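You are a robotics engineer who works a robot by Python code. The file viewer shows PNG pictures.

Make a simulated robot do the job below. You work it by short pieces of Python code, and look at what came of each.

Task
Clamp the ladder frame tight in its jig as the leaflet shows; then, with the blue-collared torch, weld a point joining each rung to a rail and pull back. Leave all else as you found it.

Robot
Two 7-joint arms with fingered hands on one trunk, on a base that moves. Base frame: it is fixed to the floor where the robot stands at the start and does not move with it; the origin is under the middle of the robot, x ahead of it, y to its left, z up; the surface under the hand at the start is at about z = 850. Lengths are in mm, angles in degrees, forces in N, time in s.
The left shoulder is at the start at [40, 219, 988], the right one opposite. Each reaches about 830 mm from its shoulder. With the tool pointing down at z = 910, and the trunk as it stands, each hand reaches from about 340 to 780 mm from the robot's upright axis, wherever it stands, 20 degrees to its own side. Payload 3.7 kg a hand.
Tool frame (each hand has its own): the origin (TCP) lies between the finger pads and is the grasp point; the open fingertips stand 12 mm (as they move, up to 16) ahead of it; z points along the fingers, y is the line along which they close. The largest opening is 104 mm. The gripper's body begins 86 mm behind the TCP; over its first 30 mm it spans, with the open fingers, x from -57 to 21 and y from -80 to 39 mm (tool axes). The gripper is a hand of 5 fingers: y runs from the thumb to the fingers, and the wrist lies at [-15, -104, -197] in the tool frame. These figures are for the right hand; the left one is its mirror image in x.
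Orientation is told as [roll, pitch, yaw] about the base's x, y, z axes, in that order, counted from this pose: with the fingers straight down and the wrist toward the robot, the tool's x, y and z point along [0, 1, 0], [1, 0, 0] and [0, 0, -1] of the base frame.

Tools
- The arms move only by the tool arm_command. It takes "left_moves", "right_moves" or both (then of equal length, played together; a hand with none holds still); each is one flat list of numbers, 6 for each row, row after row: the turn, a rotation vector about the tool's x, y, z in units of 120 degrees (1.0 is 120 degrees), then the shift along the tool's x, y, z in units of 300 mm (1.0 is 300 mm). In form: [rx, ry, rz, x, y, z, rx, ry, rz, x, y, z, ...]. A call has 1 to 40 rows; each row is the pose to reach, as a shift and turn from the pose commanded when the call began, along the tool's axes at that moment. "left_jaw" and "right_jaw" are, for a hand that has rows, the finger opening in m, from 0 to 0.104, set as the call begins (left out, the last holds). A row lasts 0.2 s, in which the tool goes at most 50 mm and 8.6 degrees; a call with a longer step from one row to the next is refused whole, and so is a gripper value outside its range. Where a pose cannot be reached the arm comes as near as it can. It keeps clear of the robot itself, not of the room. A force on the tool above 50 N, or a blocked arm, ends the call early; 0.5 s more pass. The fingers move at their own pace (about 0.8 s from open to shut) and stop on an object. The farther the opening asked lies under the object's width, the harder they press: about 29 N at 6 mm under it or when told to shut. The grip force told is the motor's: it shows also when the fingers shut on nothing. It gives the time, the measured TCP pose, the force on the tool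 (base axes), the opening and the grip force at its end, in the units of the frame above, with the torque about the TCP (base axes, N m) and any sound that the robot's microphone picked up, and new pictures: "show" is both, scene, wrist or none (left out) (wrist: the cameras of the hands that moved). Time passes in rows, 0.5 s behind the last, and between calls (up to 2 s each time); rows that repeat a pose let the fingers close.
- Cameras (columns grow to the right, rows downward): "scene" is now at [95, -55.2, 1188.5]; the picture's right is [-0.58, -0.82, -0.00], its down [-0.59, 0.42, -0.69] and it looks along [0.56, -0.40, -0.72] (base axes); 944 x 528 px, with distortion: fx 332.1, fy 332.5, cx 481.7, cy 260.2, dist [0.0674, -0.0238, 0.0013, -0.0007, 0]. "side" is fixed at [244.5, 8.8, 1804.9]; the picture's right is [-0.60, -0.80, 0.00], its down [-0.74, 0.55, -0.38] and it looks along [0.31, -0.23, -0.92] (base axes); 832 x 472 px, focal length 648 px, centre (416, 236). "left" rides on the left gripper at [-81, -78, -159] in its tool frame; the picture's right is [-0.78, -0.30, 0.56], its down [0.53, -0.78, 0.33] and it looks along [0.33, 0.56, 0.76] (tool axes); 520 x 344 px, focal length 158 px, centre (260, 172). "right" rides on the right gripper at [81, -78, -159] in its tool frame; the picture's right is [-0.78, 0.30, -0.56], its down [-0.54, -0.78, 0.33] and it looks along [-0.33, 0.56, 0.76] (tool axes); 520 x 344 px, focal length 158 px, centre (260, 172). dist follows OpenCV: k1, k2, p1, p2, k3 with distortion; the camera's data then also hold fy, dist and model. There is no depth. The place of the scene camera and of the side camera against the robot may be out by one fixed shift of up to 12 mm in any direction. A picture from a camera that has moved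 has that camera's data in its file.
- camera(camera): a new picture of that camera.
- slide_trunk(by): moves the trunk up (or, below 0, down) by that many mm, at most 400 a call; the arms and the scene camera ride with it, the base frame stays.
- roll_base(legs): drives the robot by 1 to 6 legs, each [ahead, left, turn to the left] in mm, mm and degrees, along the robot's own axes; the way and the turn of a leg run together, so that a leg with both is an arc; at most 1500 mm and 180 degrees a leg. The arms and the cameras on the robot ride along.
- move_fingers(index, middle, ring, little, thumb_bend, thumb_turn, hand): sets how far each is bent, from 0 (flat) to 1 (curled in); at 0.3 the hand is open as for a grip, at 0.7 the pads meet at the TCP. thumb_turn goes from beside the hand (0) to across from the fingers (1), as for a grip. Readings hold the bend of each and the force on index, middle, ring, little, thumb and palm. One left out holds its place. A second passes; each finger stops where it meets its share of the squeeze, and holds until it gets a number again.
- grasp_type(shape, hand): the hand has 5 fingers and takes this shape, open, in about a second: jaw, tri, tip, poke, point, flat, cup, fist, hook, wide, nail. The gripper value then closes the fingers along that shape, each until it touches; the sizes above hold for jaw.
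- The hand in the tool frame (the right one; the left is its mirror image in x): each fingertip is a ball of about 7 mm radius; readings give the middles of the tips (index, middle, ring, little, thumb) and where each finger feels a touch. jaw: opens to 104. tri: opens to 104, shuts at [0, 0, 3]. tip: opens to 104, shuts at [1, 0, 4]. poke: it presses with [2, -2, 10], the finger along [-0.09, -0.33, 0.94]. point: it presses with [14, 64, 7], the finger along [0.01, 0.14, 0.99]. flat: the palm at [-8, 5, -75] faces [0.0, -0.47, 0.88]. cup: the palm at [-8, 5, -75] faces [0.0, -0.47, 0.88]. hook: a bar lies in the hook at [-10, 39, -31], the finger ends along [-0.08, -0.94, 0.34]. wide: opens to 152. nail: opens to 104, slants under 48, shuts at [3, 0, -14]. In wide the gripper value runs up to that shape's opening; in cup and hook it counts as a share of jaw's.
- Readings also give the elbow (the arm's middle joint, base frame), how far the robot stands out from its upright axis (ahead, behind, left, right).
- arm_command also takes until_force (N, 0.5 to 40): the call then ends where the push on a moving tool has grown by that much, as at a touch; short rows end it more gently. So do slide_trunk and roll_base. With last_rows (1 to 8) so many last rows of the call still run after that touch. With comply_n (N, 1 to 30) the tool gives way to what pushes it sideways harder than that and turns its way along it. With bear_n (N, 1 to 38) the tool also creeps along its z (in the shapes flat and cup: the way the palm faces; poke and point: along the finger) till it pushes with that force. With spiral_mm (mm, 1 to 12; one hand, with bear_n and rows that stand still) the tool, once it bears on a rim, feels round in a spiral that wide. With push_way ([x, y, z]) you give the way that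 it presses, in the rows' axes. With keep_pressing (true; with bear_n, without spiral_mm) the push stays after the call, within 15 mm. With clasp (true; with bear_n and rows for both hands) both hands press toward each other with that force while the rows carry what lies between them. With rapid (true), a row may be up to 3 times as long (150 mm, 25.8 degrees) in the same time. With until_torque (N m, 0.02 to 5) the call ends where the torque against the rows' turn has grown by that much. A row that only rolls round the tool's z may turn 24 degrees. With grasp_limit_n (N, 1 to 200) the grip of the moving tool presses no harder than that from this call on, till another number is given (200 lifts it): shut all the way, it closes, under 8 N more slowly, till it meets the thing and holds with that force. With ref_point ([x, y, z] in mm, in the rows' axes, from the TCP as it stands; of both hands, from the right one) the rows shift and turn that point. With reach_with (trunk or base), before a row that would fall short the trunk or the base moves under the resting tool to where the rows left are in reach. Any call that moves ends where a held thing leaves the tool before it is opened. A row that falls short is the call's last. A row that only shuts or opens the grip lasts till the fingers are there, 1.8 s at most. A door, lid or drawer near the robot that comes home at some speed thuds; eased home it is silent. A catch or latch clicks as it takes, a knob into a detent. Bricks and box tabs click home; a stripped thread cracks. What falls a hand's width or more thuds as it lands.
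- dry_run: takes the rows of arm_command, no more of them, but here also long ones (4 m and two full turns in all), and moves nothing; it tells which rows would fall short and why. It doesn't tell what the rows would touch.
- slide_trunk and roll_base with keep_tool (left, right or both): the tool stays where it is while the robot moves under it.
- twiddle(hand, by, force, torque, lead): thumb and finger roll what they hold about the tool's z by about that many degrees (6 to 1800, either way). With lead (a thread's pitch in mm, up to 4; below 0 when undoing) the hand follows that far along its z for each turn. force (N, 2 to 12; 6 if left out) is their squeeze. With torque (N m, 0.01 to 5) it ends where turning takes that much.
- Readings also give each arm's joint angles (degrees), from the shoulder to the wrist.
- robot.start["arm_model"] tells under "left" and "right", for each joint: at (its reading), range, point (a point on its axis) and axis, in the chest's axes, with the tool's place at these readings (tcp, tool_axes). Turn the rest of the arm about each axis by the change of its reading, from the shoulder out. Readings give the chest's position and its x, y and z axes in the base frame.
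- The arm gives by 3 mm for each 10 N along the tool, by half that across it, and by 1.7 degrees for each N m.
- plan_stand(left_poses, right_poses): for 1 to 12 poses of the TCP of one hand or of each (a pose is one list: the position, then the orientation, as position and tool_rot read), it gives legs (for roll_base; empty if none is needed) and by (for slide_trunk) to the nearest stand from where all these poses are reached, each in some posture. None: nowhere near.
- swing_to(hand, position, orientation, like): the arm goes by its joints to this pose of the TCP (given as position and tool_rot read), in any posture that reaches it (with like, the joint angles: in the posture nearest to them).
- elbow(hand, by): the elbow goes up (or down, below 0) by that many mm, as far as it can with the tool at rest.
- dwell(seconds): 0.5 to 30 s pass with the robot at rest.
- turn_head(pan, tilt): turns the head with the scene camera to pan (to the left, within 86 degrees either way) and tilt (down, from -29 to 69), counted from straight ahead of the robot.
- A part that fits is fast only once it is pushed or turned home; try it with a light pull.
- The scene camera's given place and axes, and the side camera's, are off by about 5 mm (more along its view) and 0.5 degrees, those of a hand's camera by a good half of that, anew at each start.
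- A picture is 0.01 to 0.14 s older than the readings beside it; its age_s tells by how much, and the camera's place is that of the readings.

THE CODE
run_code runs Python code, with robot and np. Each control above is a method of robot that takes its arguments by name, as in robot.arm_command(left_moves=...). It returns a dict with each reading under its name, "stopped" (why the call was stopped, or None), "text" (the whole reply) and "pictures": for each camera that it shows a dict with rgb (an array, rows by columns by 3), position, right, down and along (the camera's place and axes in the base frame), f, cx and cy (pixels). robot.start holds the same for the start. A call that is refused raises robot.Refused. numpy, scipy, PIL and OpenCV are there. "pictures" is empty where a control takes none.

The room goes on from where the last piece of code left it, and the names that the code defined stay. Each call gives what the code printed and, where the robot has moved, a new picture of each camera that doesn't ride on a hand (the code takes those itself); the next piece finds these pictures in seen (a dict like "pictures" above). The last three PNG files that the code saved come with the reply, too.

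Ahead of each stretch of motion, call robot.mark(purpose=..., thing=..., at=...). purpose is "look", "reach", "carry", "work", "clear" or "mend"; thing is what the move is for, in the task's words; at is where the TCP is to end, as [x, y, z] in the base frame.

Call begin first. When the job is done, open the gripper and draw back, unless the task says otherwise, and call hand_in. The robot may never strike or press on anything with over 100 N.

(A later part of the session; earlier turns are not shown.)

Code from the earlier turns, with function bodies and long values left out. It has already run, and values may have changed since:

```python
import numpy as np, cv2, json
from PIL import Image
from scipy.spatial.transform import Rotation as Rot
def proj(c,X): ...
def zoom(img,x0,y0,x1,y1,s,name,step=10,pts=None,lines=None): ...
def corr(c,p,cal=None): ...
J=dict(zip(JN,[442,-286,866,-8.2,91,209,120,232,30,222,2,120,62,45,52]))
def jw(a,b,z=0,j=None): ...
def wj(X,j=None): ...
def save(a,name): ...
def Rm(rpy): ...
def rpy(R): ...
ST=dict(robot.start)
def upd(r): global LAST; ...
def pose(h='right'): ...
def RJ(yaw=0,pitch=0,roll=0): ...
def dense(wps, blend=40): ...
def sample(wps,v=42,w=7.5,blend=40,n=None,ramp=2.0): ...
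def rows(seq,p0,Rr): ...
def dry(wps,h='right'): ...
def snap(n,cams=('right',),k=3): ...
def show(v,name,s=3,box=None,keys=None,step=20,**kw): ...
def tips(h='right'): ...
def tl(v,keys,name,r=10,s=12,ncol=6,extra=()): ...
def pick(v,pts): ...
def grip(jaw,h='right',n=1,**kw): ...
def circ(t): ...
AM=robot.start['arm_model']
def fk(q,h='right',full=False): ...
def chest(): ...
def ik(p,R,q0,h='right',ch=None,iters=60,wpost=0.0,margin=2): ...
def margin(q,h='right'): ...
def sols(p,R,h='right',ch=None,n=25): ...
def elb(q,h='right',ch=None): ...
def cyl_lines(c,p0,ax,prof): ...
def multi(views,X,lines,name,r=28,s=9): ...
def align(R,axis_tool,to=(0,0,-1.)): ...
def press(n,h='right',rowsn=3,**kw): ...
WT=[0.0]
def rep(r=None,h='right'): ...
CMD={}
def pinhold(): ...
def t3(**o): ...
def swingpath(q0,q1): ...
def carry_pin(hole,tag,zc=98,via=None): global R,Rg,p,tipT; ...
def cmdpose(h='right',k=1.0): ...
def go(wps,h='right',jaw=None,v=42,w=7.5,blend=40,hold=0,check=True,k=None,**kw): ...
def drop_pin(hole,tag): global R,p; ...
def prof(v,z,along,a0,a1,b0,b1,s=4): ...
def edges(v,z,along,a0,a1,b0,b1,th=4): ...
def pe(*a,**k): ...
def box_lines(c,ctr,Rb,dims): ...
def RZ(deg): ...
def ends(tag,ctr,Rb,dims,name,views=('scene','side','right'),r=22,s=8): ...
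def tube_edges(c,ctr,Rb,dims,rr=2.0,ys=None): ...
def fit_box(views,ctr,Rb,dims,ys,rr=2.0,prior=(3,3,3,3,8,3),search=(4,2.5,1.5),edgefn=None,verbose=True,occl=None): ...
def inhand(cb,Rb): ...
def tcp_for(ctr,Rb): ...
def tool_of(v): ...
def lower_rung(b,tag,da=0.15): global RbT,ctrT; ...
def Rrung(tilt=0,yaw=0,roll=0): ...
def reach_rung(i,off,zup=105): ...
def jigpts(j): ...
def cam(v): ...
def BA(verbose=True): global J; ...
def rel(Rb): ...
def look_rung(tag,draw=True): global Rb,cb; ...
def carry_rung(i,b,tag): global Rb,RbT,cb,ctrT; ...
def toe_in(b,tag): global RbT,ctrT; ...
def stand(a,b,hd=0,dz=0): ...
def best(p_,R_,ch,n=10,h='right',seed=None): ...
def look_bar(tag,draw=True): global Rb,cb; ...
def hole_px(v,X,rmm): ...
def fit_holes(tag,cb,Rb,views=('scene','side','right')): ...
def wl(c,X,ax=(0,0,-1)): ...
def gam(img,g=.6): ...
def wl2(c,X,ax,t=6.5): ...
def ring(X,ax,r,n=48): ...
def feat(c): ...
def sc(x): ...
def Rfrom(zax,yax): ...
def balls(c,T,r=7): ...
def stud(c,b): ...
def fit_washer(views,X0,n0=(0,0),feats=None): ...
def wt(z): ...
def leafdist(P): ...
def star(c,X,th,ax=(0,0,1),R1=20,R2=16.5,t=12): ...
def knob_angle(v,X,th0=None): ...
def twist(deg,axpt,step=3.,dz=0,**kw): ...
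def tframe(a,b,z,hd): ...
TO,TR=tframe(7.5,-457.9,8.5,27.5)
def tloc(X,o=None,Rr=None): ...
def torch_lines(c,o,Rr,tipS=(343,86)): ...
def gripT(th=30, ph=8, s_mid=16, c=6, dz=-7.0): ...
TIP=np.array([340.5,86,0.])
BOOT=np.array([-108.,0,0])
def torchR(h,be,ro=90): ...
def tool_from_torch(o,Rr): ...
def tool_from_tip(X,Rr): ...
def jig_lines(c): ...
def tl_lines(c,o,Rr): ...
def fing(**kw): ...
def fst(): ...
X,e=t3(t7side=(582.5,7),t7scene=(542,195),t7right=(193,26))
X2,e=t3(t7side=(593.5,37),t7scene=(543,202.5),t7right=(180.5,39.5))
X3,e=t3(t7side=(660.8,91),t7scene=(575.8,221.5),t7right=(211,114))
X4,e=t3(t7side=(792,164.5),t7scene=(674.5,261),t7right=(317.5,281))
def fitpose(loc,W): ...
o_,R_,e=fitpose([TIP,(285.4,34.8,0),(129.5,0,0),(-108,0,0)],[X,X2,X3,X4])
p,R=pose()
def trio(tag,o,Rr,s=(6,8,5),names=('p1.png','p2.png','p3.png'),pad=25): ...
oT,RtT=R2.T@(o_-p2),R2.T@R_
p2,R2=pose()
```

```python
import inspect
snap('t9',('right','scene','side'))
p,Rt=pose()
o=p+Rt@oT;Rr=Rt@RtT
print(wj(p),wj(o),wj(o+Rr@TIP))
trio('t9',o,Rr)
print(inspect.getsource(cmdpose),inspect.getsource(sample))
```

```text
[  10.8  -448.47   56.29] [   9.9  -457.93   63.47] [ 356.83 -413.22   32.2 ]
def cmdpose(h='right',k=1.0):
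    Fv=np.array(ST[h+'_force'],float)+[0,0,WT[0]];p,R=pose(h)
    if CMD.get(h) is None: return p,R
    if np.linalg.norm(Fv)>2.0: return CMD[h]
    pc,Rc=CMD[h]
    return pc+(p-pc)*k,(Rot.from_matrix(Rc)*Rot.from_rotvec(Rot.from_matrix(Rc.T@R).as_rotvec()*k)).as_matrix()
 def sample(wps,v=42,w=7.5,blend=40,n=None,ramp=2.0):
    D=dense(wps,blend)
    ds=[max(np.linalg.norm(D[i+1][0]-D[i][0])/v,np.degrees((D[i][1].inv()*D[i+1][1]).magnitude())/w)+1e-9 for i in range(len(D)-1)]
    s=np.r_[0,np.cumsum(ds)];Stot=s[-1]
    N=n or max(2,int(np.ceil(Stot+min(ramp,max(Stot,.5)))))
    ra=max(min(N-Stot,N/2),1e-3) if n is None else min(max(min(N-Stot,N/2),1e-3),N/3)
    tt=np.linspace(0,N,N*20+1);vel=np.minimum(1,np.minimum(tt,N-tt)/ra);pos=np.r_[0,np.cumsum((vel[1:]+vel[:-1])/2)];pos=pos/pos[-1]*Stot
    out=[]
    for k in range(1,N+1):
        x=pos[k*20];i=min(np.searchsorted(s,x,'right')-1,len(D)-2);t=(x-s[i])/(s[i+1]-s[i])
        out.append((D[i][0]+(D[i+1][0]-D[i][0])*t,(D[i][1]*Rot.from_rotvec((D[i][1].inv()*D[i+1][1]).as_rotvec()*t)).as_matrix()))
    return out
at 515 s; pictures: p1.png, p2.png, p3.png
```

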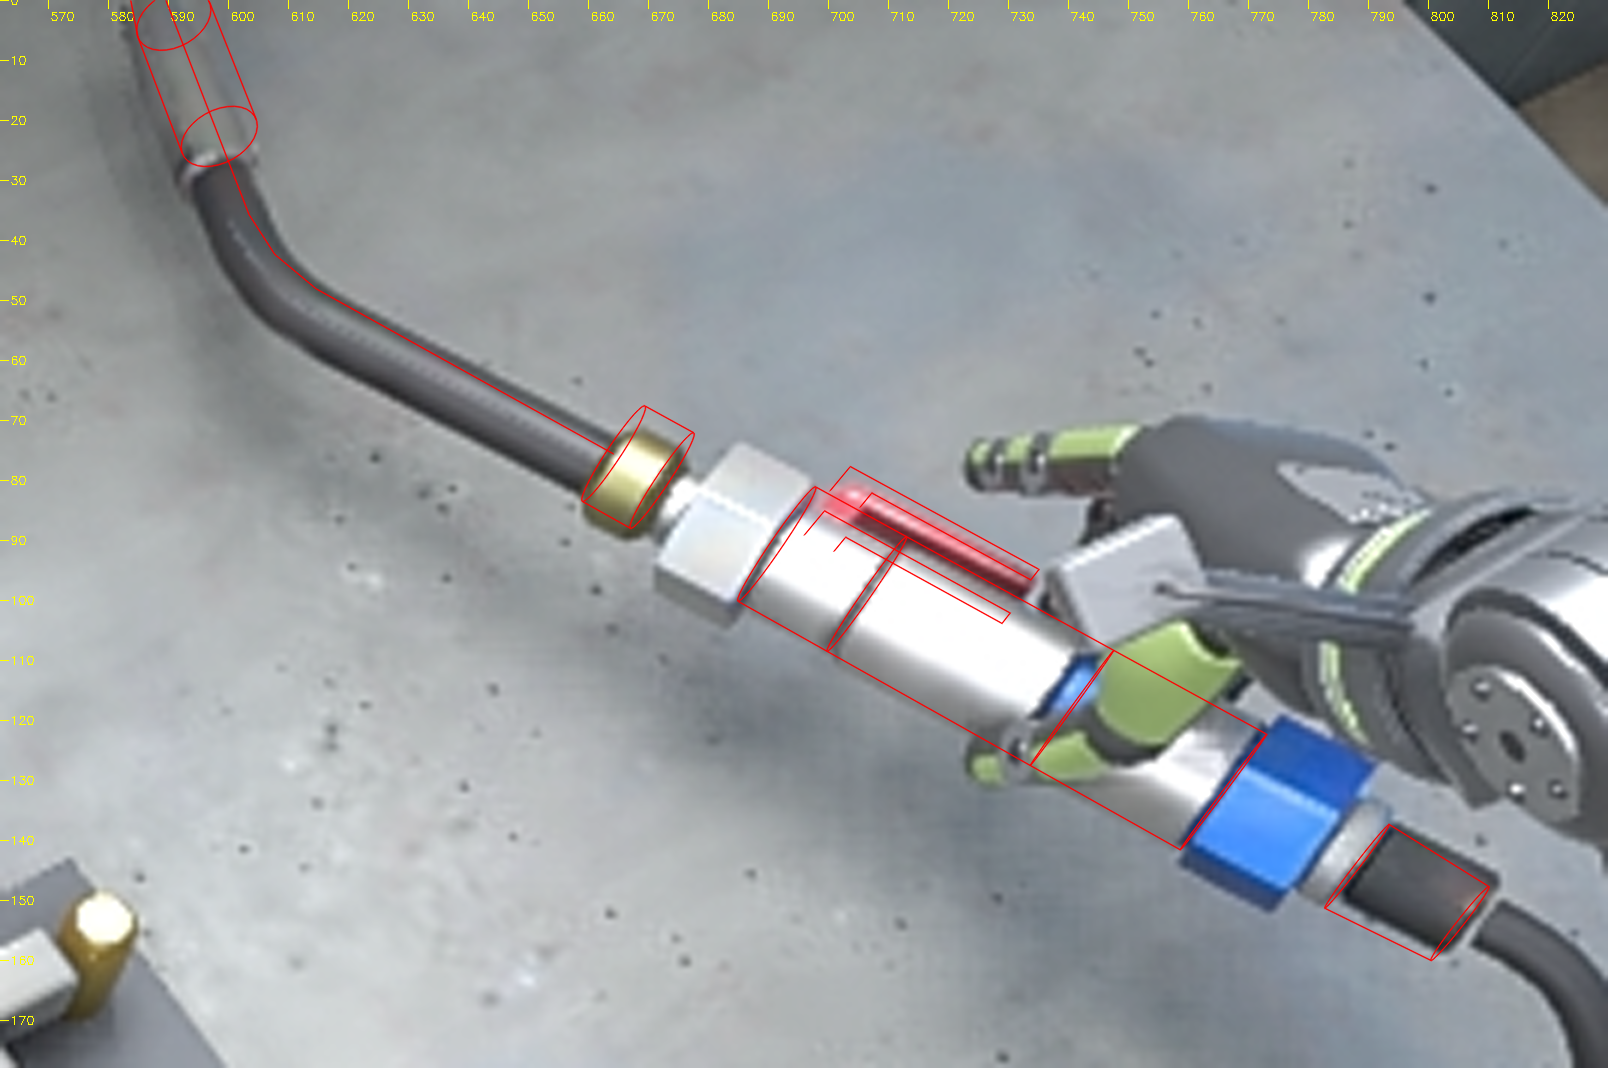

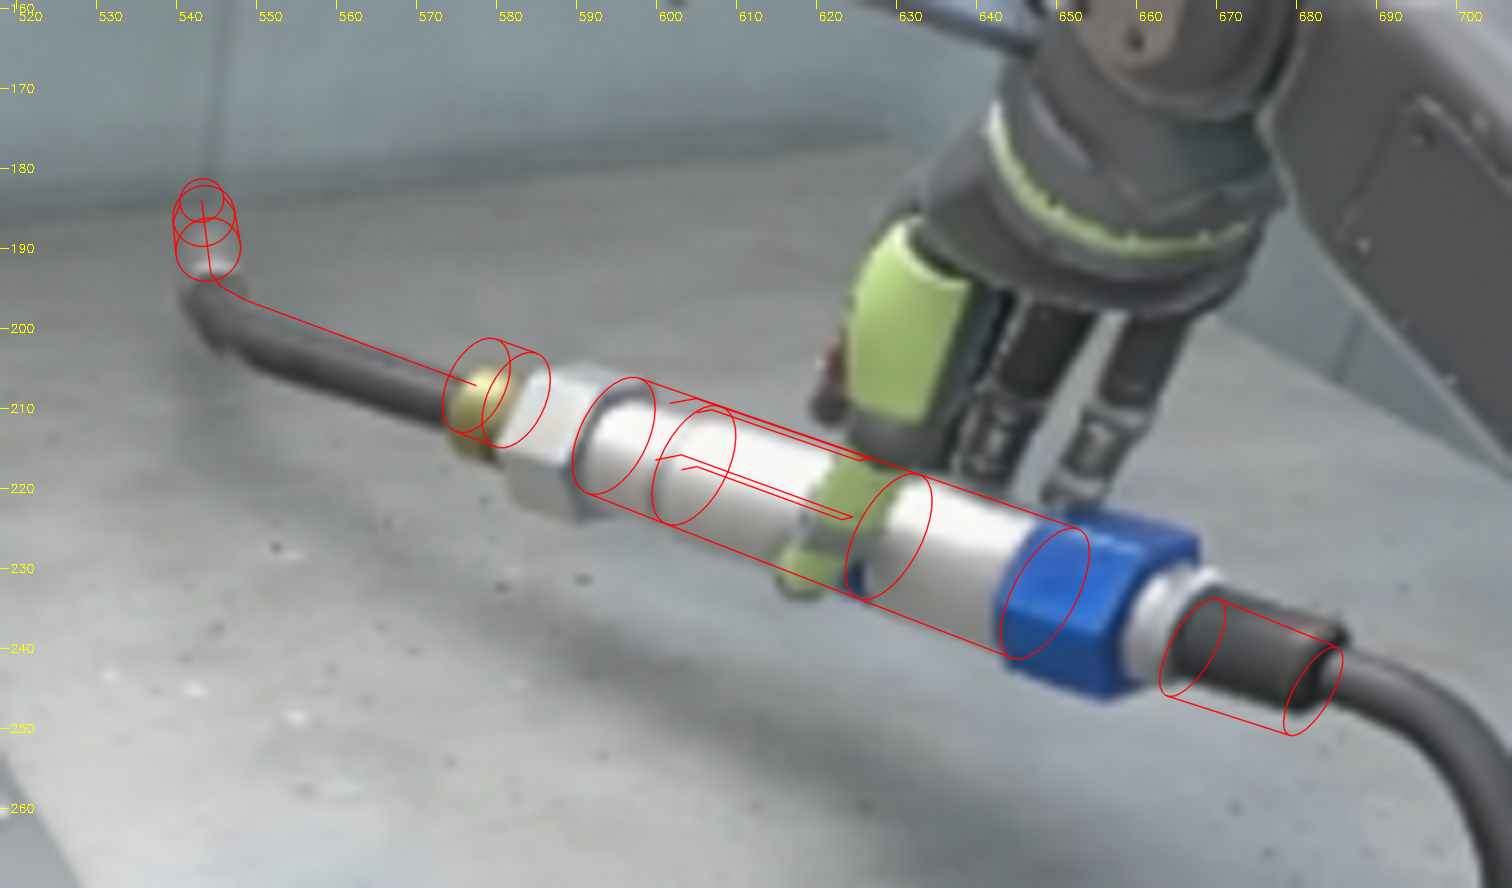

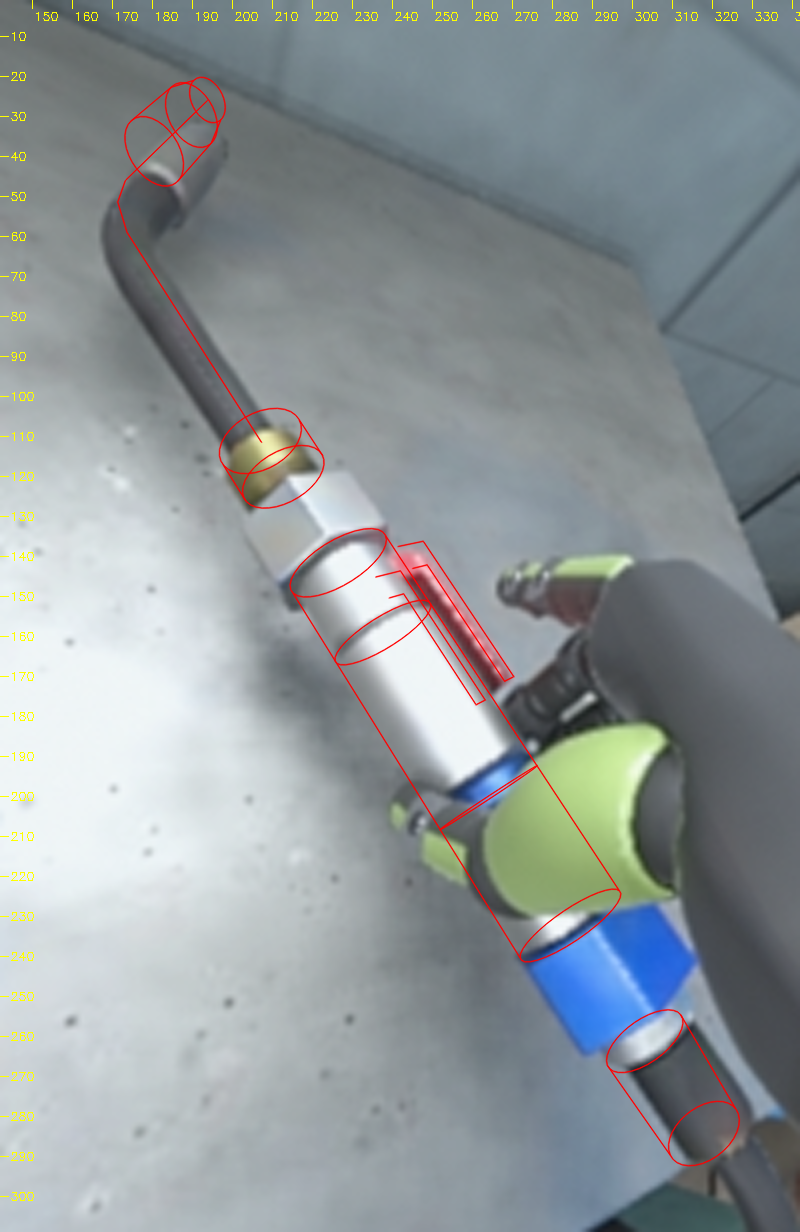

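```python
from scipy.optimize import least_squares
NB=np.array([285.4,34.8,0]);BR=np.array([129.5,0,0]);BO=np.array(BOOT,float)
def fitpx(tag,obs,o,Rr,prior=0.0):
    # obs: list of (view,local point,(u,v),weight)
    def res(x):
        R_=Rr@Rot.from_rotvec(x[3:]/200).as_matrix();o_=o+Rr@x[:3];e=[]
        for v,L,uv,w in obs:
            c=cam(tag+v);e+=list((proj(c,o_+R_@np.array(L,float))[0]-uv)*w)
        return np.r_[e,x*prior]
    s=least_squares(res,np.zeros(6));x=s.x
    print('res',s.fun[:2*len(obs)].reshape(-1,2).round(1).tolist())
    return o+Rr@x[:3],Rr@Rot.from_rotvec(x[3:]/200).as_matrix()
obs=[('side',NB,(596.5,27.5),1),('side',BR,(667.5,81),1),('side',BO,(807.5,153.5),1),
('scene',NB,(544.5,195.5),1),('scene',BR,(579,210.5),1),('scene',BO,(684,242.5),1),
('right',NB,(181.5,49.5),.7),('right',BR,(210,119),.7),('right',BO,(320,283),.5),('right',TIP,(196,35),.5)]
o9,R9=fitpx('t9',obs,o,Rr)
print(wj(o9),wj(o9+R9@TIP));print((Rt.T@R9).round(2),Rt.T@(o9-p))
print('pitch',np.degrees(np.arcsin(R9[2,0])),'roll',np.degrees(np.arcsin(R9[2,1])))
trio('t9',o9,R9)
```

```text
res [[1.2, 0.7], [-0.1, -0.5], [-0.6, -1.3], [-0.3, -0.4], [1.0, 0.5], [-1.0, 0.6], [-0.2, -0.6], [-0.1, 0.7], [0.6, 0.7], [-0.9, 0.2]]
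[   9.98 -458.57   62.65] [ 355.63 -415.76   17.62]
[[ 0.81 -0.57 -0.14]
 [ 0.56  0.82 -0.13]
 [ 0.19  0.03  0.98]] [-8.1   4.99 -7.25]
pitch -6.242529116901196 roll -5.342239532360675
at 515 s; pictures: p1.png, p2.png, p3.png
```

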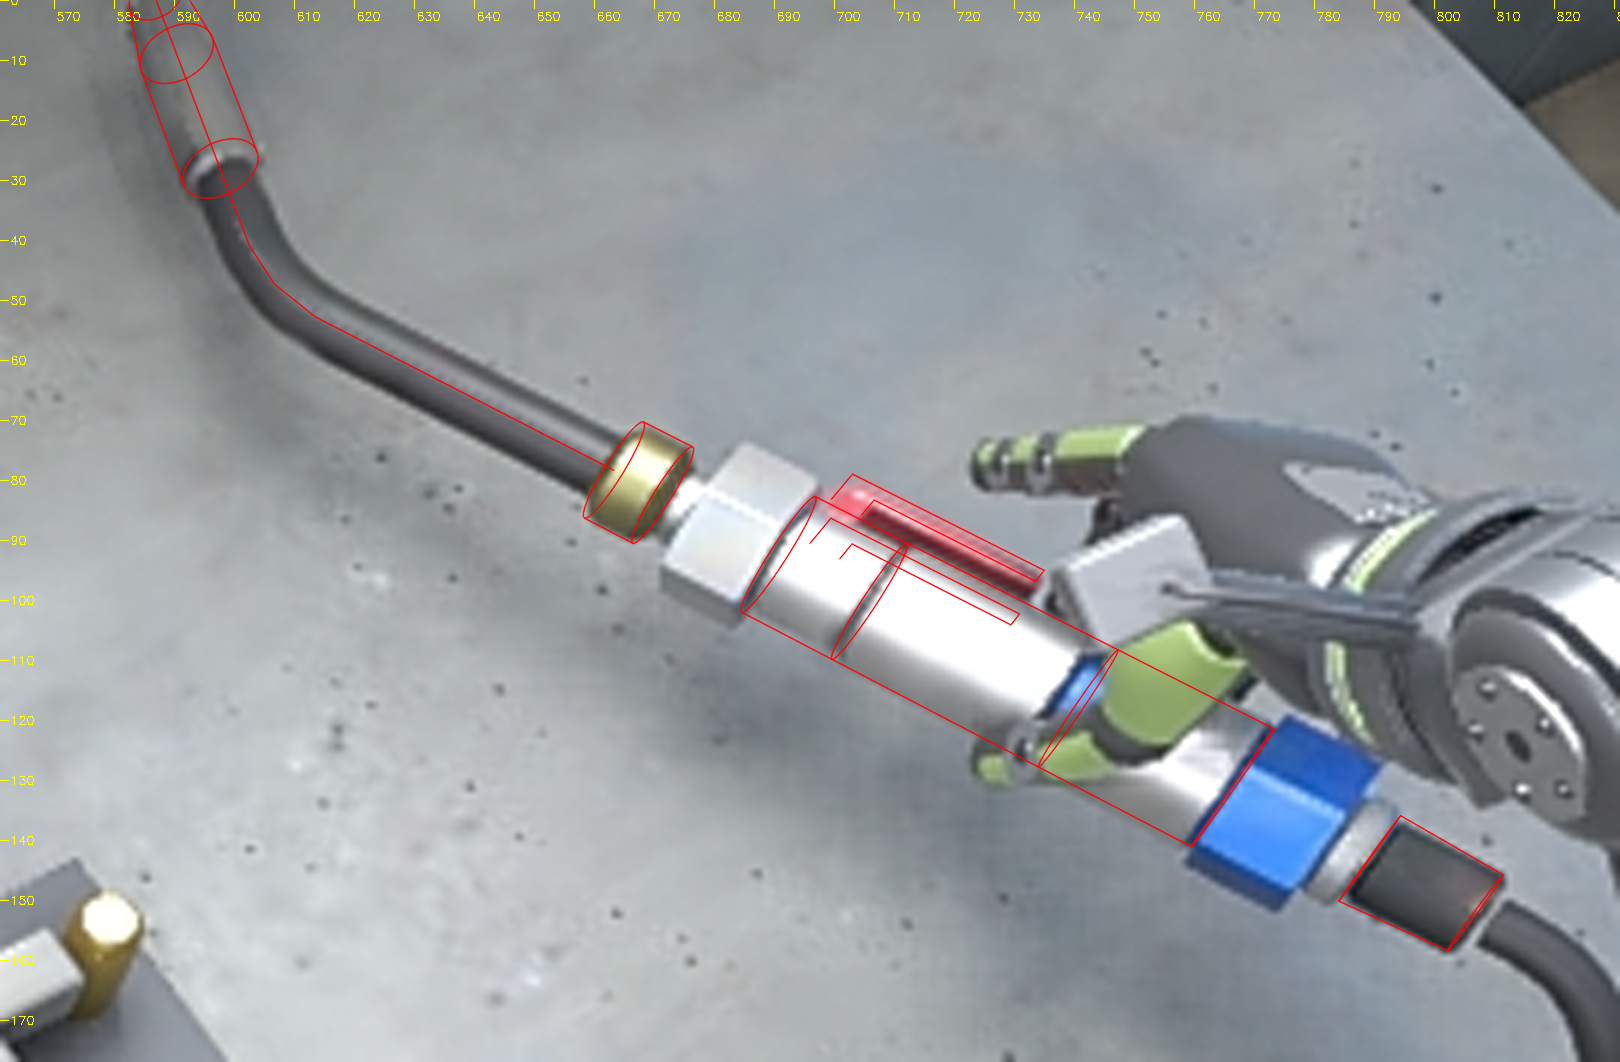

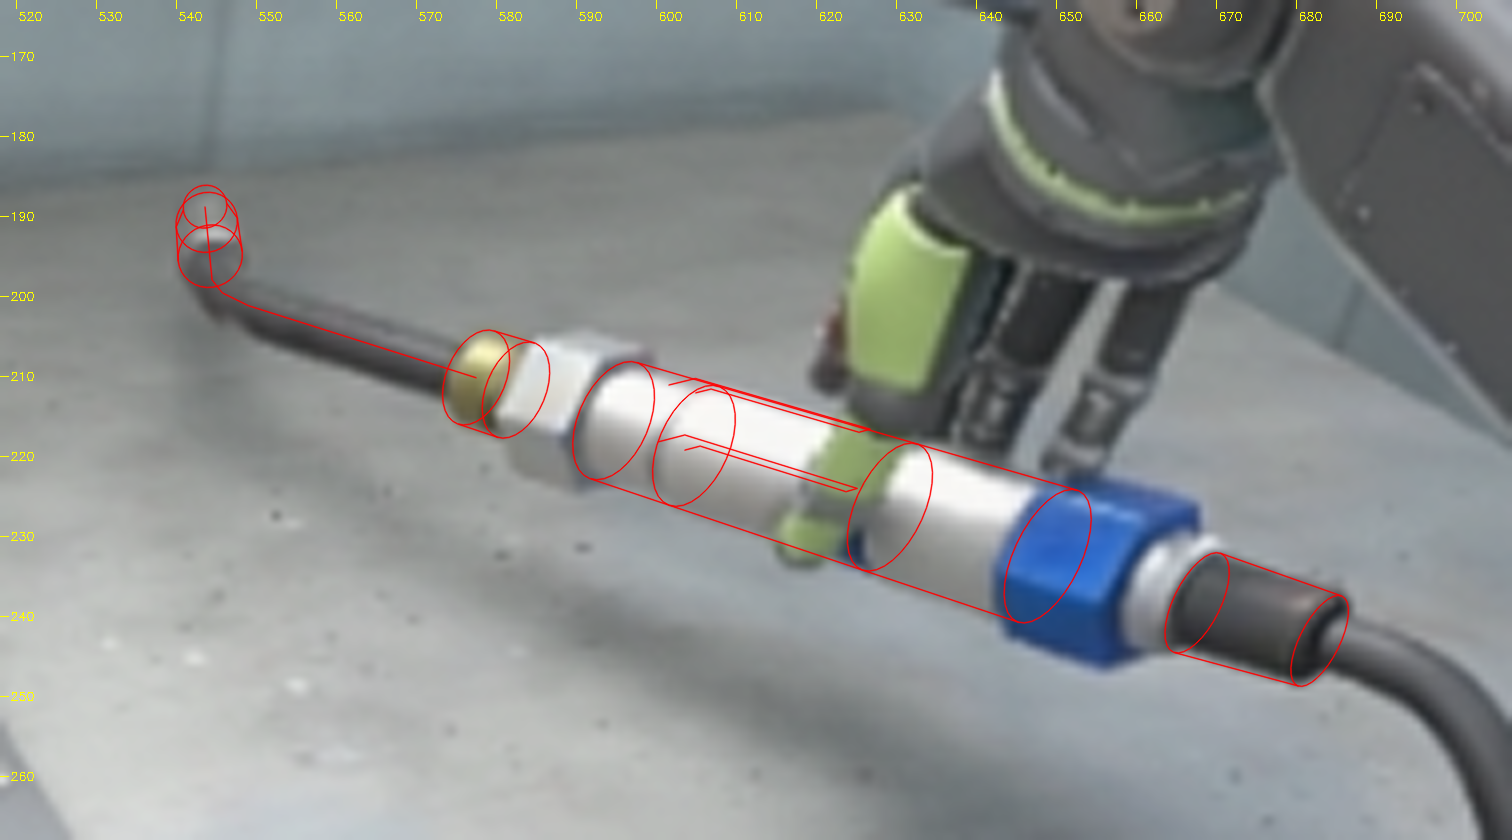

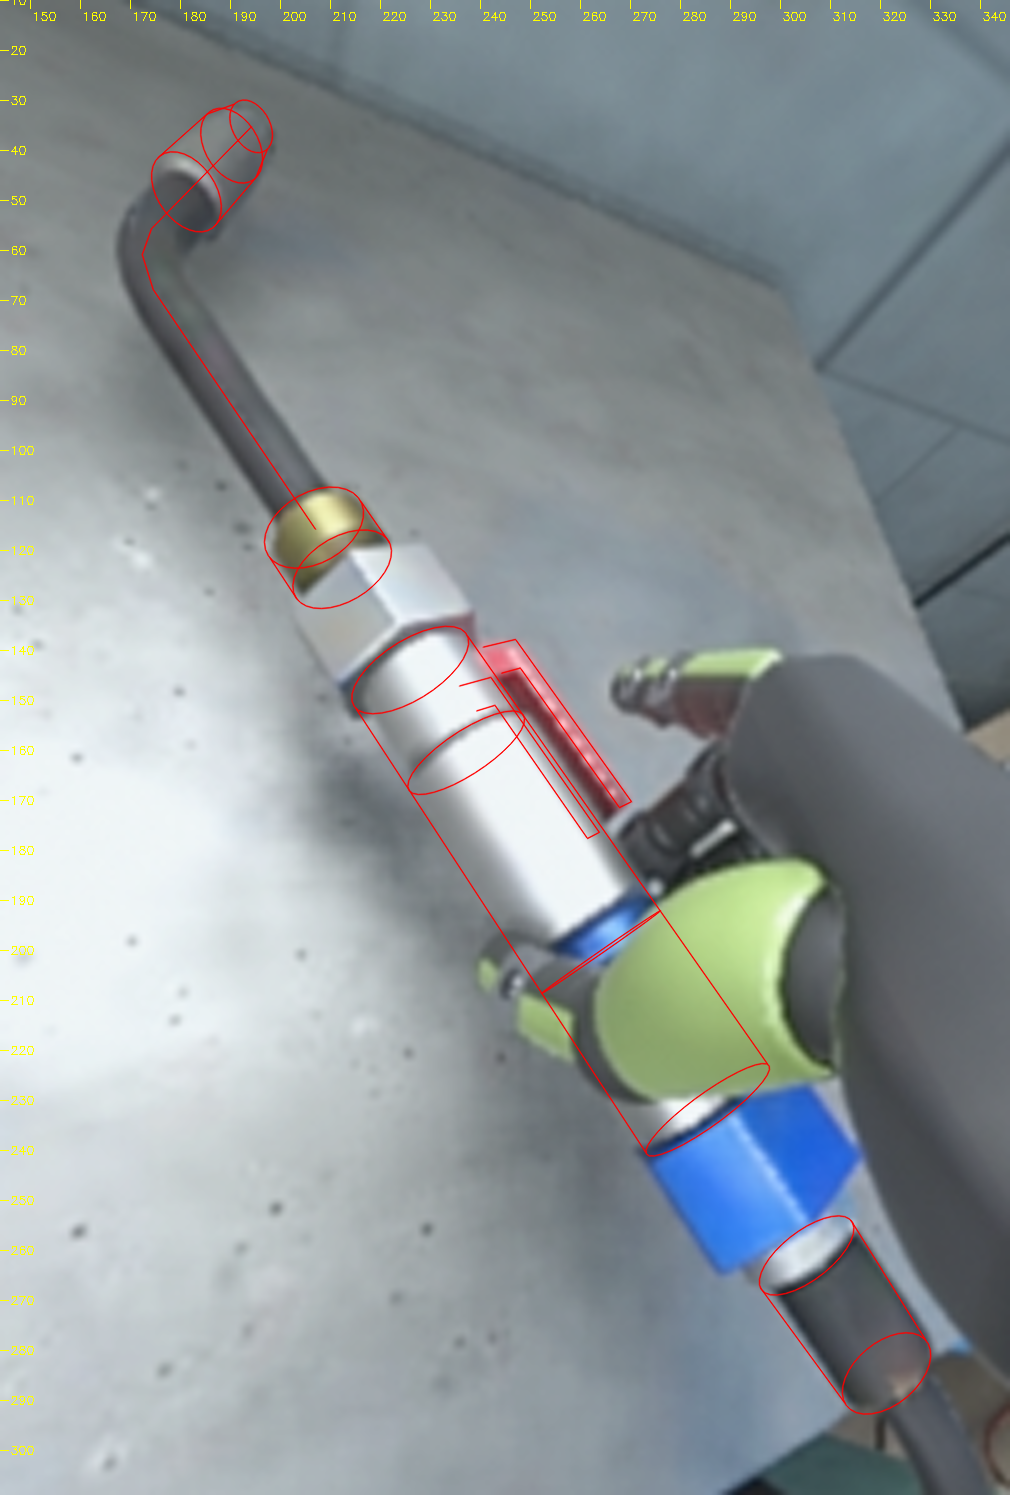

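```python
oT=Rt.T@(o9-p);RtT=Rt.T@R9
def hbr(Rr):
    es=Rr[:,0];h=np.degrees(np.arctan2(es[1],es[0]))-J['yaw'];be=-np.degrees(np.arcsin(es[2]))
    R_=torchR(h,be,0);return np.round([h,be,np.degrees(np.arctan2(Rr[:,1]@R_[:,2],Rr[:,1]@R_[:,1]))],1)
print(hbr(R9))
def pathchk(wps,v=30,w=5,blend=60):
    p0,R0_=cmdpose('right');seq=sample([(p0,R0_)]+list(wps),v,w,blend);q=np.array(ST['right_joints'] if 'right_joints' in ST else ST[[k for k in ST if k.startswith('right') and 'joint' in k][0]],float)
    for i,(pp,RR) in enumerate(seq):
        oo=pp+RR@oT;Rr_=RR@RtT
        q,e=ik(pp,RR,q,'right',chest(),iters=60)
        print(i,'tcp',wj(pp).round(0),'tip',wj(oo+Rr_@TIP).round(0),'hbr',hbr(Rr_),'q',np.round(q),'m',round(margin(q,'right')),round(e,1),'elb',elb(q,'right',chest()).round(0))
    print(robot.dry_run(right_moves=rows(seq,p0,R0_))['text'])
W1=tool_from_torch(jw(-25,-445,150),torchR(20,6,12))
W2=tool_from_torch(jw(-140,-320,275),torchR(12,15,55))
W3=tool_from_tip(jw(72,-160,95),torchR(5,25,90))
pathchk([W1,W2,W3])
print([k for k in ST])
```

```text
[21.3  6.2  5.4]
0 tcp [   8. -447.   63.] tip [ 353. -415.   23.] hbr [21.2  6.2  5.9] q [ 77.  59. -48.  63.  50. -82.  39.] m 33 0.1 elb [  19. -661. 1009.]
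1 tcp [   1. -444.   82.] tip [ 345. -414.   41.] hbr [20.9  6.2  7.3] q [ 80.  59. -47.  64.  51. -86.  39.] m 29 0.0 elb [  19. -661. 1016.]
2 tcp [ -10. -440.  109.] tip [ 334. -412.   65.] hbr [20.5  6.1  9.4] q [ 83.  59. -46.  64.  52. -90.  39.] m 25 0.0 elb [  20. -661. 1027.]
3 tcp [ -23. -432.  135.] tip [ 321. -407.   85.] hbr [19.8  6.3 12.7] q [ 87.  58. -46.  63.  53. -96.  40.] m 19 0.0 elb [  24. -659. 1038.]
4 tcp [ -37. -419.  158.] tip [ 306. -401.   97.] hbr [18.7  6.8 17.1] q [  90.   57.  -45.   62.   54. -102.   42.] m 13 0.0 elb [  28. -655. 1049.]
5 tcp [ -50. -406.  175.] tip [ 291. -392.  102.] hbr [17.6  7.5 21.8] q [  93.   56.  -44.   61.   56. -107.   45.] m 8 0.0 elb [  32. -652. 1058.]
6 tcp [ -62. -392.  189.] tip [ 276. -383.  105.] hbr [16.6  8.3 26.5] q [  95.   55.  -43.   60.   58. -112.   49.] m 3 0.0 elb [  35. -649. 1065.]
7 tcp [ -74. -378.  204.] tip [ 261. -372.  107.] hbr [15.6  9.3 31.2] q [ 100.   56.  -50.   59.   66. -113.   54.] m 2 0.0 elb [  28. -652. 1081.]
8 tcp [ -86. -365.  218.] tip [ 245. -361.  109.] hbr [14.7 10.3 35.8] q [ 107.   58.  -61.   59.   76. -113.   60.] m 2 0.0 elb [  17. -655. 1099.]
9 tcp [ -99. -351.  232.] tip [ 228. -349.  111.] hbr [13.9 11.3 40.5] q [ 114.   58.  -70.   59.   85. -113.   65.] m 2 0.0 elb [   8. -657. 1115.]
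10 tcp [-111. -337.  246.] tip [ 211. -335.  113.] hbr [13.2 12.5 45.2] q [ 120.   59.  -79.   59.   94. -113.   70.] m 2 0.0 elb [  -2. -658. 1128.]
11 tcp [-122. -323.  259.] tip [ 195. -321.  114.] hbr [12.4 13.6 49.8] q [ 124.   59.  -84.   59.  101. -113.   76.] m 2 0.0 elb [  -9. -659. 1137.]
12 tcp [-132. -308.  270.] tip [ 180. -306.  114.] hbr [11.5 14.7 54.4] q [ 127.   60.  -87.   61.  107. -113.   81.] m 2 0.0 elb [ -15. -661. 1141.]
13 tcp [-141. -292.  279.] tip [ 165. -290.  113.] hbr [10.6 15.8 58.9] q [ 127.   60.  -86.   63.  111. -113.   88.] m 2 0.0 elb [ -18. -663. 1140.]
14 tcp [-149. -276.  287.] tip [ 151. -274.  111.] hbr [ 9.7 17.  63.4] q [ 127.   61.  -85.   65.  116. -112.   95.] m 3 0.0 elb [ -22. -666. 1137.]
15 tcp [-157. -260.  294.] tip [ 138. -257.  108.] hbr [ 8.7 18.2 67.9] q [ 126.   63.  -84.   69.  120. -110.  102.] m 5 0.0 elb [ -26. -670. 1133.]
16 tcp [-164. -243.  300.] tip [ 125. -239.  105.] hbr [ 7.7 19.5 72.3] q [ 126.   64.  -84.   72.  123. -108.  109.] m 7 0.0 elb [ -31. -673. 1128.]
17 tcp [-171. -226.  305.] tip [ 112. -220.  102.] hbr [ 6.9 20.8 76.8] q [ 125.   65.  -83.   76.  127. -105.  116.] m 10 0.0 elb [ -36. -677. 1124.]
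18 tcp [-178. -209.  311.] tip [  98. -200.   99.] hbr [ 6.1 22.2 81.3] q [ 125.   67.  -82.   80.  130. -101.  122.] m 14 0.0 elb [ -41. -681. 1119.]
19 tcp [-185. -192.  317.] tip [  85. -180.   97.] hbr [ 5.5 23.6 85.8] q [125.  68. -82.  84. 133. -97. 128.] m 18 0.0 elb [ -46. -684. 1115.]
20 tcp [-190. -180.  321.] tip [  75. -165.   95.] hbr [ 5.1 24.7 88.9] q [125.  69. -82.  87. 134. -93. 133.] m 22 0.0 elb [ -50. -686. 1112.]
21 tcp [-192. -176.  322.] tip [  72. -160.   95.] hbr [ 5. 25. 90.] q [125.  69. -82.  88. 135. -92. 134.] m 23 0.1 elb [ -51. -687. 1111.]
every row is in reach
right fingertips at the last pose, as now bent (base frame): [[247.0, -458.0, 1109.0], [223.0, -432.0, 1156.0], [207.0, -435.0, 1161.0], [186.0, -442.0, 1167.0], [237.0, -436.0, 1192.0]]
['stopped', 'text', 'time', 'left_position', 'left_tool_rot', 'left_force', 'left_ft_torque', 'left_finger_gap', 'left_grip_force', 'left_shape', 'left_bend', 'left_finger forces', 'left_fingertips', 'left_joint angles', 'left_elbow', 'right_position', 'right_tool_rot', 'right_force', 'right_ft_torque', 'right_finger_gap', 'right_grip_force', 'right_shape', 'right_bend', 'right_finger forces', 'right_fingertips', 'right_joint angles', 'right_elbow', 'trunk travel left (down, up)', 'robot x, y, heading', 'stands out', 'chest position', 'chest axes', 'head pan, tilt', 'pictures', 'arm_model', "left joints allow a turn about the tool's z of", "right joints allow a turn about the tool's z of", 'left_mean force', 'right_mean force', 'right_touch', 'right hand out of reach, approached as far as the arm can', 'the right tool went since the first touch', 'stopped in row 3 (right hand)', 'stopped in row 9 (right hand)', 'stopped in row 8 (right hand)', 'stopped in row 12 (right hand)', 'stopped in row 11 (right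 hand)', 'stopped in row 14 (right hand)', 'stopped in row 13 (right hand)', 'stopped in row 7 (right hand)', 'stopped in row 6 (right hand)', 'stopped in row 10 (right hand)', 'fingers rolled', 'strokes', 'stopped in row 5 (right hand)', 'stopped in row 4 (right hand)', 'heard']
at 515 s; pictures: scene, side
```

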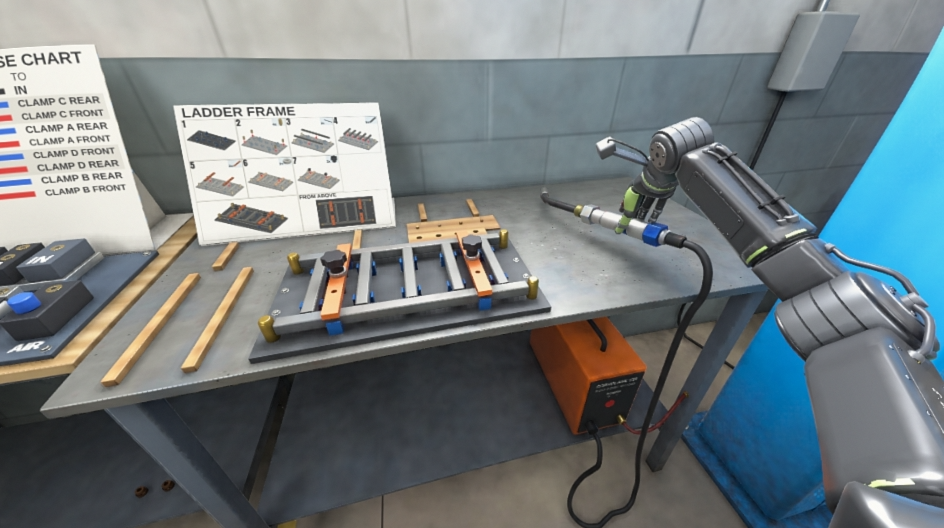

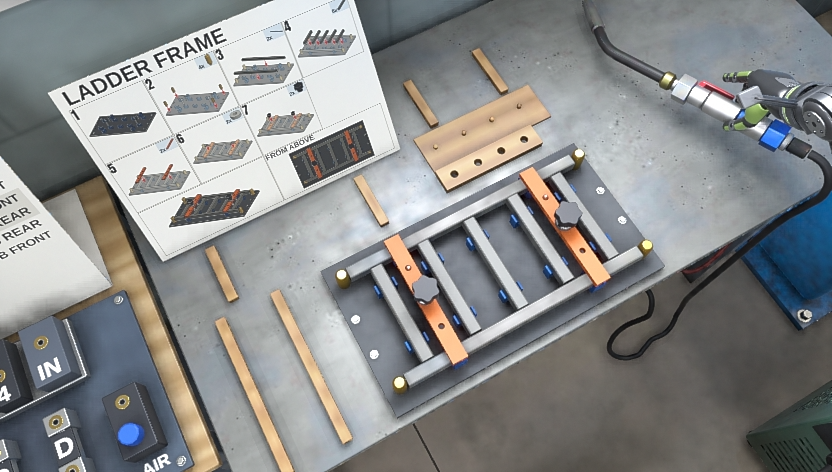

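```python
W1=tool_from_torch(jw(5,-430,150),torchR(17,6,22))
W2=tool_from_torch(jw(-50,-270,260),torchR(8,13,68))
W3=tool_from_tip(jw(82,-160,85),torchR(5,25,90))
pathchk([W1,W2,W3])
```

```text
0 tcp [  11. -447.   62.] tip [ 355. -415.   22.] hbr [21.   6.2  6.4] q [ 78.  58. -48.  62.  50. -82.  39.] m 33 0.2 elb [  22. -659. 1009.]
1 tcp [  10. -441.   79.] tip [ 354. -415.   34.] hbr [20.2  6.1  9.5] q [ 81.  57. -47.  59.  51. -85.  39.] m 30 0.0 elb [  30. -653. 1018.]
2 tcp [   9. -433.  104.] tip [ 353. -413.   52.] hbr [19.   6.  14.1] q [ 86.  54. -47.  54.  51. -90.  38.] m 25 0.0 elb [  43. -644. 1034.]
3 tcp [   7. -423.  127.] tip [ 350. -409.   67.] hbr [17.8  6.  18.8] q [ 90.  51. -46.  48.  52. -94.  39.] m 21 0.0 elb [  54. -634. 1050.]
4 tcp [   3. -411.  146.] tip [ 345. -402.   78.] hbr [16.6  6.2 23.6] q [ 94.  48. -46.  44.  52. -97.  40.] m 18 0.0 elb [  63. -625. 1065.]
5 tcp [  -1. -396.  161.] tip [ 339. -392.   85.] hbr [15.5  6.5 28.3] q [  97.   46.  -45.   40.   53. -100.   42.] m 15 0.0 elb [  69. -617. 1078.]
6 tcp [  -6. -381.  175.] tip [ 332. -380.   88.] hbr [14.4  7.  33. ] q [  99.   45.  -44.   38.   54. -103.   45.] m 12 0.0 elb [  72. -611. 1087.]
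7 tcp [ -11. -364.  187.] tip [ 324. -366.   90.] hbr [13.3  7.5 37.7] q [ 101.   44.  -43.   36.   55. -106.   48.] m 9 0.0 elb [  75. -606. 1093.]
8 tcp [ -16. -348.  199.] tip [ 316. -352.   93.] hbr [12.3  8.2 42.4] q [ 102.   43.  -41.   35.   57. -109.   52.] m 6 0.0 elb [  77. -602. 1098.]
9 tcp [ -22. -332.  211.] tip [ 307. -336.   95.] hbr [11.4  8.9 47.2] q [ 102.   42.  -40.   35.   59. -112.   57.] m 3 0.0 elb [  79. -599. 1102.]
10 tcp [ -27. -316.  223.] tip [ 298. -320.   97.] hbr [10.5  9.7 51.9] q [ 103.   42.  -41.   36.   64. -113.   63.] m 2 0.0 elb [  78. -599. 1105.]
11 tcp [ -33. -299.  235.] tip [ 288. -303.   99.] hbr [ 9.7 10.6 56.6] q [ 105.   43.  -47.   37.   74. -113.   69.] m 2 0.0 elb [  73. -604. 1110.]
12 tcp [ -40. -283.  247.] tip [ 276. -286.  101.] hbr [ 8.9 11.7 61.2] q [ 105.   45.  -50.   40.   82. -113.   77.] m 2 0.0 elb [  67. -609. 1110.]
13 tcp [ -51. -267.  258.] tip [ 260. -268.  101.] hbr [ 8.1 13.  65.8] q [ 105.   47.  -53.   45.   90. -112.   85.] m 3 0.0 elb [  60. -618. 1107.]
14 tcp [ -67. -250.  269.] tip [ 238. -250.  100.] hbr [ 7.3 14.6 70.3] q [ 103.   49.  -50.   52.   95. -113.   95.] m 2 0.0 elb [  54. -627. 1098.]
15 tcp [ -87. -234.  279.] tip [ 210. -231.   98.] hbr [ 6.6 16.6 74.7] q [ 101.   52.  -47.   60.  100. -113.  105.] m 2 0.0 elb [  45. -637. 1087.]
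16 tcp [-112. -219.  288.] tip [ 178. -214.   94.] hbr [ 6.  18.7 78.6] q [  98.   55.  -44.   68.  106. -112.  116.] m 3 0.0 elb [  34. -648. 1076.]
17 tcp [-136. -204.  296.] tip [ 144. -196.   90.] hbr [ 5.5 20.9 82.6] q [  96.   57.  -42.   75.  111. -109.  125.] m 6 0.0 elb [  23. -657. 1068.]
18 tcp [-160. -189.  305.] tip [ 111. -177.   87.] hbr [ 5.2 23.1 86.5] q [  94.   60.  -40.   82.  116. -107.  134.] m 8 0.0 elb [  12. -665. 1062.]
19 tcp [-176. -180.  311.] tip [  89. -164.   85.] hbr [ 5.  24.5 89.1] q [  93.   61.  -39.   86.  120. -104.  140.] m 11 0.0 elb [   5. -670. 1059.]
20 tcp [-182. -176.  312.] tip [  82. -160.   85.] hbr [ 5. 25. 90.] q [  93.   62.  -38.   88.  121. -103.  142.] m 12 0.1 elb [   2. -671. 1058.]
every row is in reach
right fingertips at the last pose, as now bent (base frame): [[257.0, -459.0, 1099.0], [233.0, -433.0, 1146.0], [216.0, -436.0, 1151.0], [196.0, -443.0, 1157.0], [247.0, -437.0, 1182.0]]
at 515 s; pictures: scene, side
```

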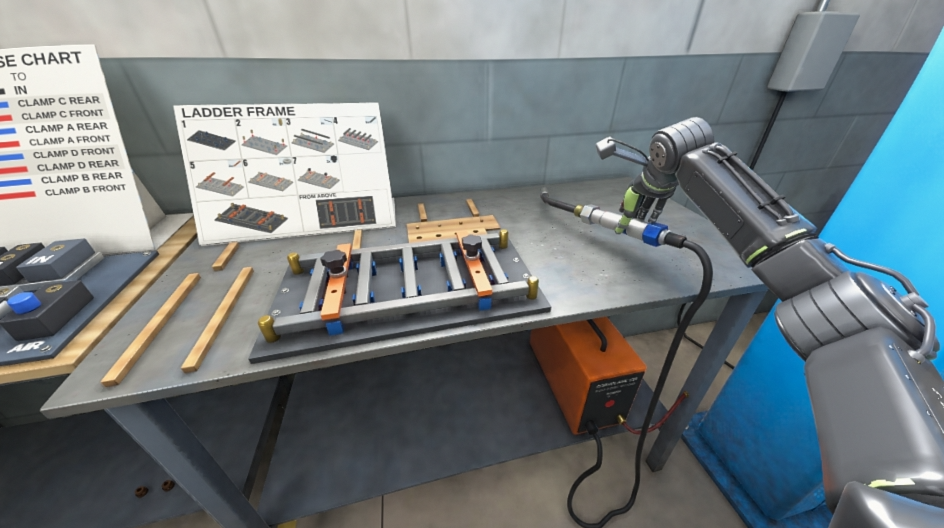

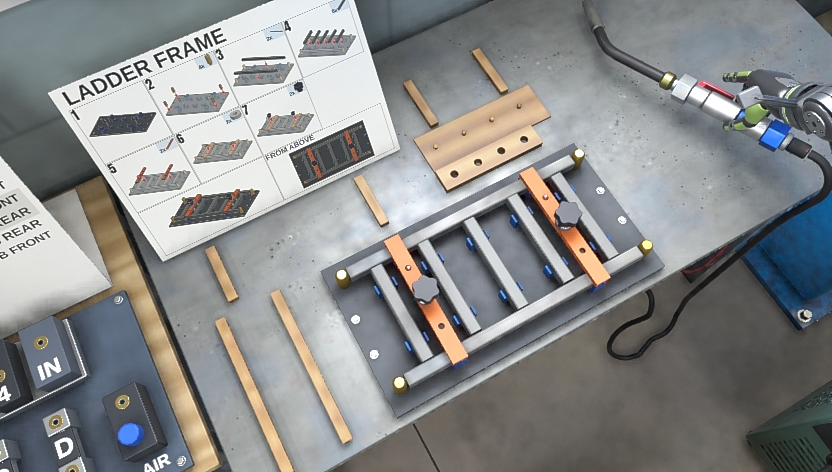

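```python
def pathsc(wps,v=60,w=10,blend=60):
    p0,R0_=cmdpose('right');seq=sample([(p0,R0_)]+list(wps),v,w,blend);q=np.array(ST['right_joint angles'],float);m=99;cl=999
    ch=chest()
    for i,(pp,RR) in enumerate(seq):
        oo=pp+RR@oT;Rr_=RR@RtT;tp=wj(oo+Rr_@TIP)
        q,e=ik(pp,RR,q,'right',ch,iters=25);m=min(m,margin(q,'right')-e*5)
        if i>2: cl=min(cl,tp[2]-(80 if tp[1]>-270 else 55),400-tp[0])
    return m,cl
import itertools,time
t0=time.time();out=[]
for h2,b2,a2,bb in itertools.product((5,20,35),(5,15,25),(-60,-150),(-380,-280)):
    R2=torchR(h2,b2,50);z2=105-(R2@TIP)[2]
    W2=tool_from_torch(jw(a2,bb,z2),R2)
    W1=tool_from_torch(jw(10+(a2-10)*.2,-458+(bb+458)*.15,62+(z2-62)*.45),torchR(21+(h2-21)*.3,6+(b2-6)*.25,14))
    out.append((pathsc([W1,W2,W3]),h2,b2,a2,bb,round(z2)))
for x in sorted(out,key=lambda x:-x[0][0])[:14]: print(np.round(x[0]),x[1:])
print(time.time()-t0)
```

```text
[2. 5.] (5, 15, -150, -380, 257)
[ 2. -1.] (35, 5, -60, -280, 200)
[ 2. -2.] (35, 5, -150, -280, 200)
[2. 5.] (20, 15, -150, -280, 257)
[2. 3.] (5, 5, -150, -280, 200)
[2. 5.] (20, 15, -60, -280, 257)
[2. 5.] (20, 5, -60, -280, 200)
[2. 3.] (5, 5, -60, -280, 200)
[2. 3.] (5, 5, -60, -380, 200)
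[2. 5.] (35, 15, -150, -380, 257)
[2. 5.] (20, 5, -60, -380, 200)
[2. 5.] (20, 25, -150, -280, 309)
[2. 5.] (5, 15, -150, -280, 257)
[2. 5.] (20, 5, -150, -280, 200)
0.8166153430938721
at 515 s; pictures: none, as the robot has not moved
```

```python
print(ST['trunk travel left (down, up)'],chest())
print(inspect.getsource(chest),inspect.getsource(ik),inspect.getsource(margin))
```

```text
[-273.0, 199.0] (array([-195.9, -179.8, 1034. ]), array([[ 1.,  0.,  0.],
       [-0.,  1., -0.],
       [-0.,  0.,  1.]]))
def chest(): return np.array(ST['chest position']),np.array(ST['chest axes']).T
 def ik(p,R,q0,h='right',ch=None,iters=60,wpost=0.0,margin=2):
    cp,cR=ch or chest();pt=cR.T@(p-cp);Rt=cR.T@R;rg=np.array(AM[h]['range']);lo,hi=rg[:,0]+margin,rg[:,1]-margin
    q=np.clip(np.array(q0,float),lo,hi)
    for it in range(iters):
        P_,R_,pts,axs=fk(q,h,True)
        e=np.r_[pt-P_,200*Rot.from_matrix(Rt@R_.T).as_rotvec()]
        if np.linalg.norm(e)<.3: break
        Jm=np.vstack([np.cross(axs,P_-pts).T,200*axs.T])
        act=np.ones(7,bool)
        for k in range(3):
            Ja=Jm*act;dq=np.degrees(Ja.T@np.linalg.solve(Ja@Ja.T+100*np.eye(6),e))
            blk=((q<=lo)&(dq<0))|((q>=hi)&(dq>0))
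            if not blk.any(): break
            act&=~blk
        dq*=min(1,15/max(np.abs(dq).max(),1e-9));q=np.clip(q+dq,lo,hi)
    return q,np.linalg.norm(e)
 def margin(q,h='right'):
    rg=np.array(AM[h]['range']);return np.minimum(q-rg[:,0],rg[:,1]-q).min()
at 515 s; pictures: none, as the robot has not moved
```

```python
print(AM['right']['range'])
cp,cR=chest();qn=np.array(ST['right_joint angles'],float);print(qn)
W2=tool_from_torch(jw(-100,-330,257),torchR(14,15,50))
for dz in (0,80,150):
    ch=(cp+[0,0,dz],cR);s=''
    for nm,W in [('mid',W2),('pre',W3)]+[(b,tool_from_tip(jw(79.5,b,34),torchR(h,25,90))) for b,h in((-160,5),(0,15),(160,25))]:
        q=best(*W,ch,n=12,seed=np.array([100,58,-60,75,100,-95,100.]))
        print(dz,nm,None if q is None else (q.round(0),round(margin(q,'right')),elb(q,'right',ch).round(0)))
```

```text
[[-66.0, 170.0], [-23.0, 147.0], [-147.0, 147.0], [2.0, 144.0], [-164.0, 164.0], [-115.0, 115.0], [-172.0, 172.0]]
[ 76.5  58.8 -48.   63.5  49.6 -81.4  39.8]
0 mid (array([ 132.,   52., -106.,   48.,  112., -107.,   67.]), 8, array([   3., -635., 1171.]))
0 pre (array([132.,  69., -94.,  88., 138., -89., 130.]), 26, array([ -59., -687., 1121.]))
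0 -160 (array([116.,  75., -81.,  96., 133., -85., 130.]), 30, array([ -66., -698., 1082.]))
0 0 (array([101.,  58., -65.,  95., 128., -84., 135.]), 31, array([  23., -656., 1079.]))
0 160 (array([104.,  38., -71.,  82., 128., -80., 130.]), 35, array([  94., -579., 1104.]))
80 mid (array([ 120.,   62.,  -96.,   64.,  107., -101.,   73.]), 14, array([ -14., -669., 1195.]))
80 pre (array([111.,  77., -80.,  99., 132., -82., 128.]), 32, array([ -74., -702., 1150.]))
80 -160 (array([ 87.,  80., -62., 104., 128., -78., 125.]), 36, array([ -86., -707., 1121.]))
80 0 (array([ 89.,  63., -64., 103., 124., -75., 131.]), 40, array([   4., -671., 1122.]))
80 160 (array([ 92.,  42., -69.,  91., 121., -74., 128.]), 41, array([  91., -595., 1132.]))
150 mid (array([ 115.,   68., -100.,   73.,  108.,  -91.,   73.]), 24, array([ -31., -683., 1241.]))
150 pre (array([ 79.,  81., -57., 105., 127., -77., 124.]), 37, array([ -89., -707., 1183.]))
150 -160 (array([ 78.,  84., -65., 108., 127., -68., 118.]), 36, array([-107., -711., 1182.]))
150 0 (array([ 94.,  67., -84., 107., 126., -63., 121.]), 37, array([ -16., -682., 1197.]))
150 160 (array([ 87.,  45., -74.,  95., 120., -67., 124.]), 44, array([  82., -607., 1177.]))
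at 515 s; pictures: none, as the robot has not moved
```

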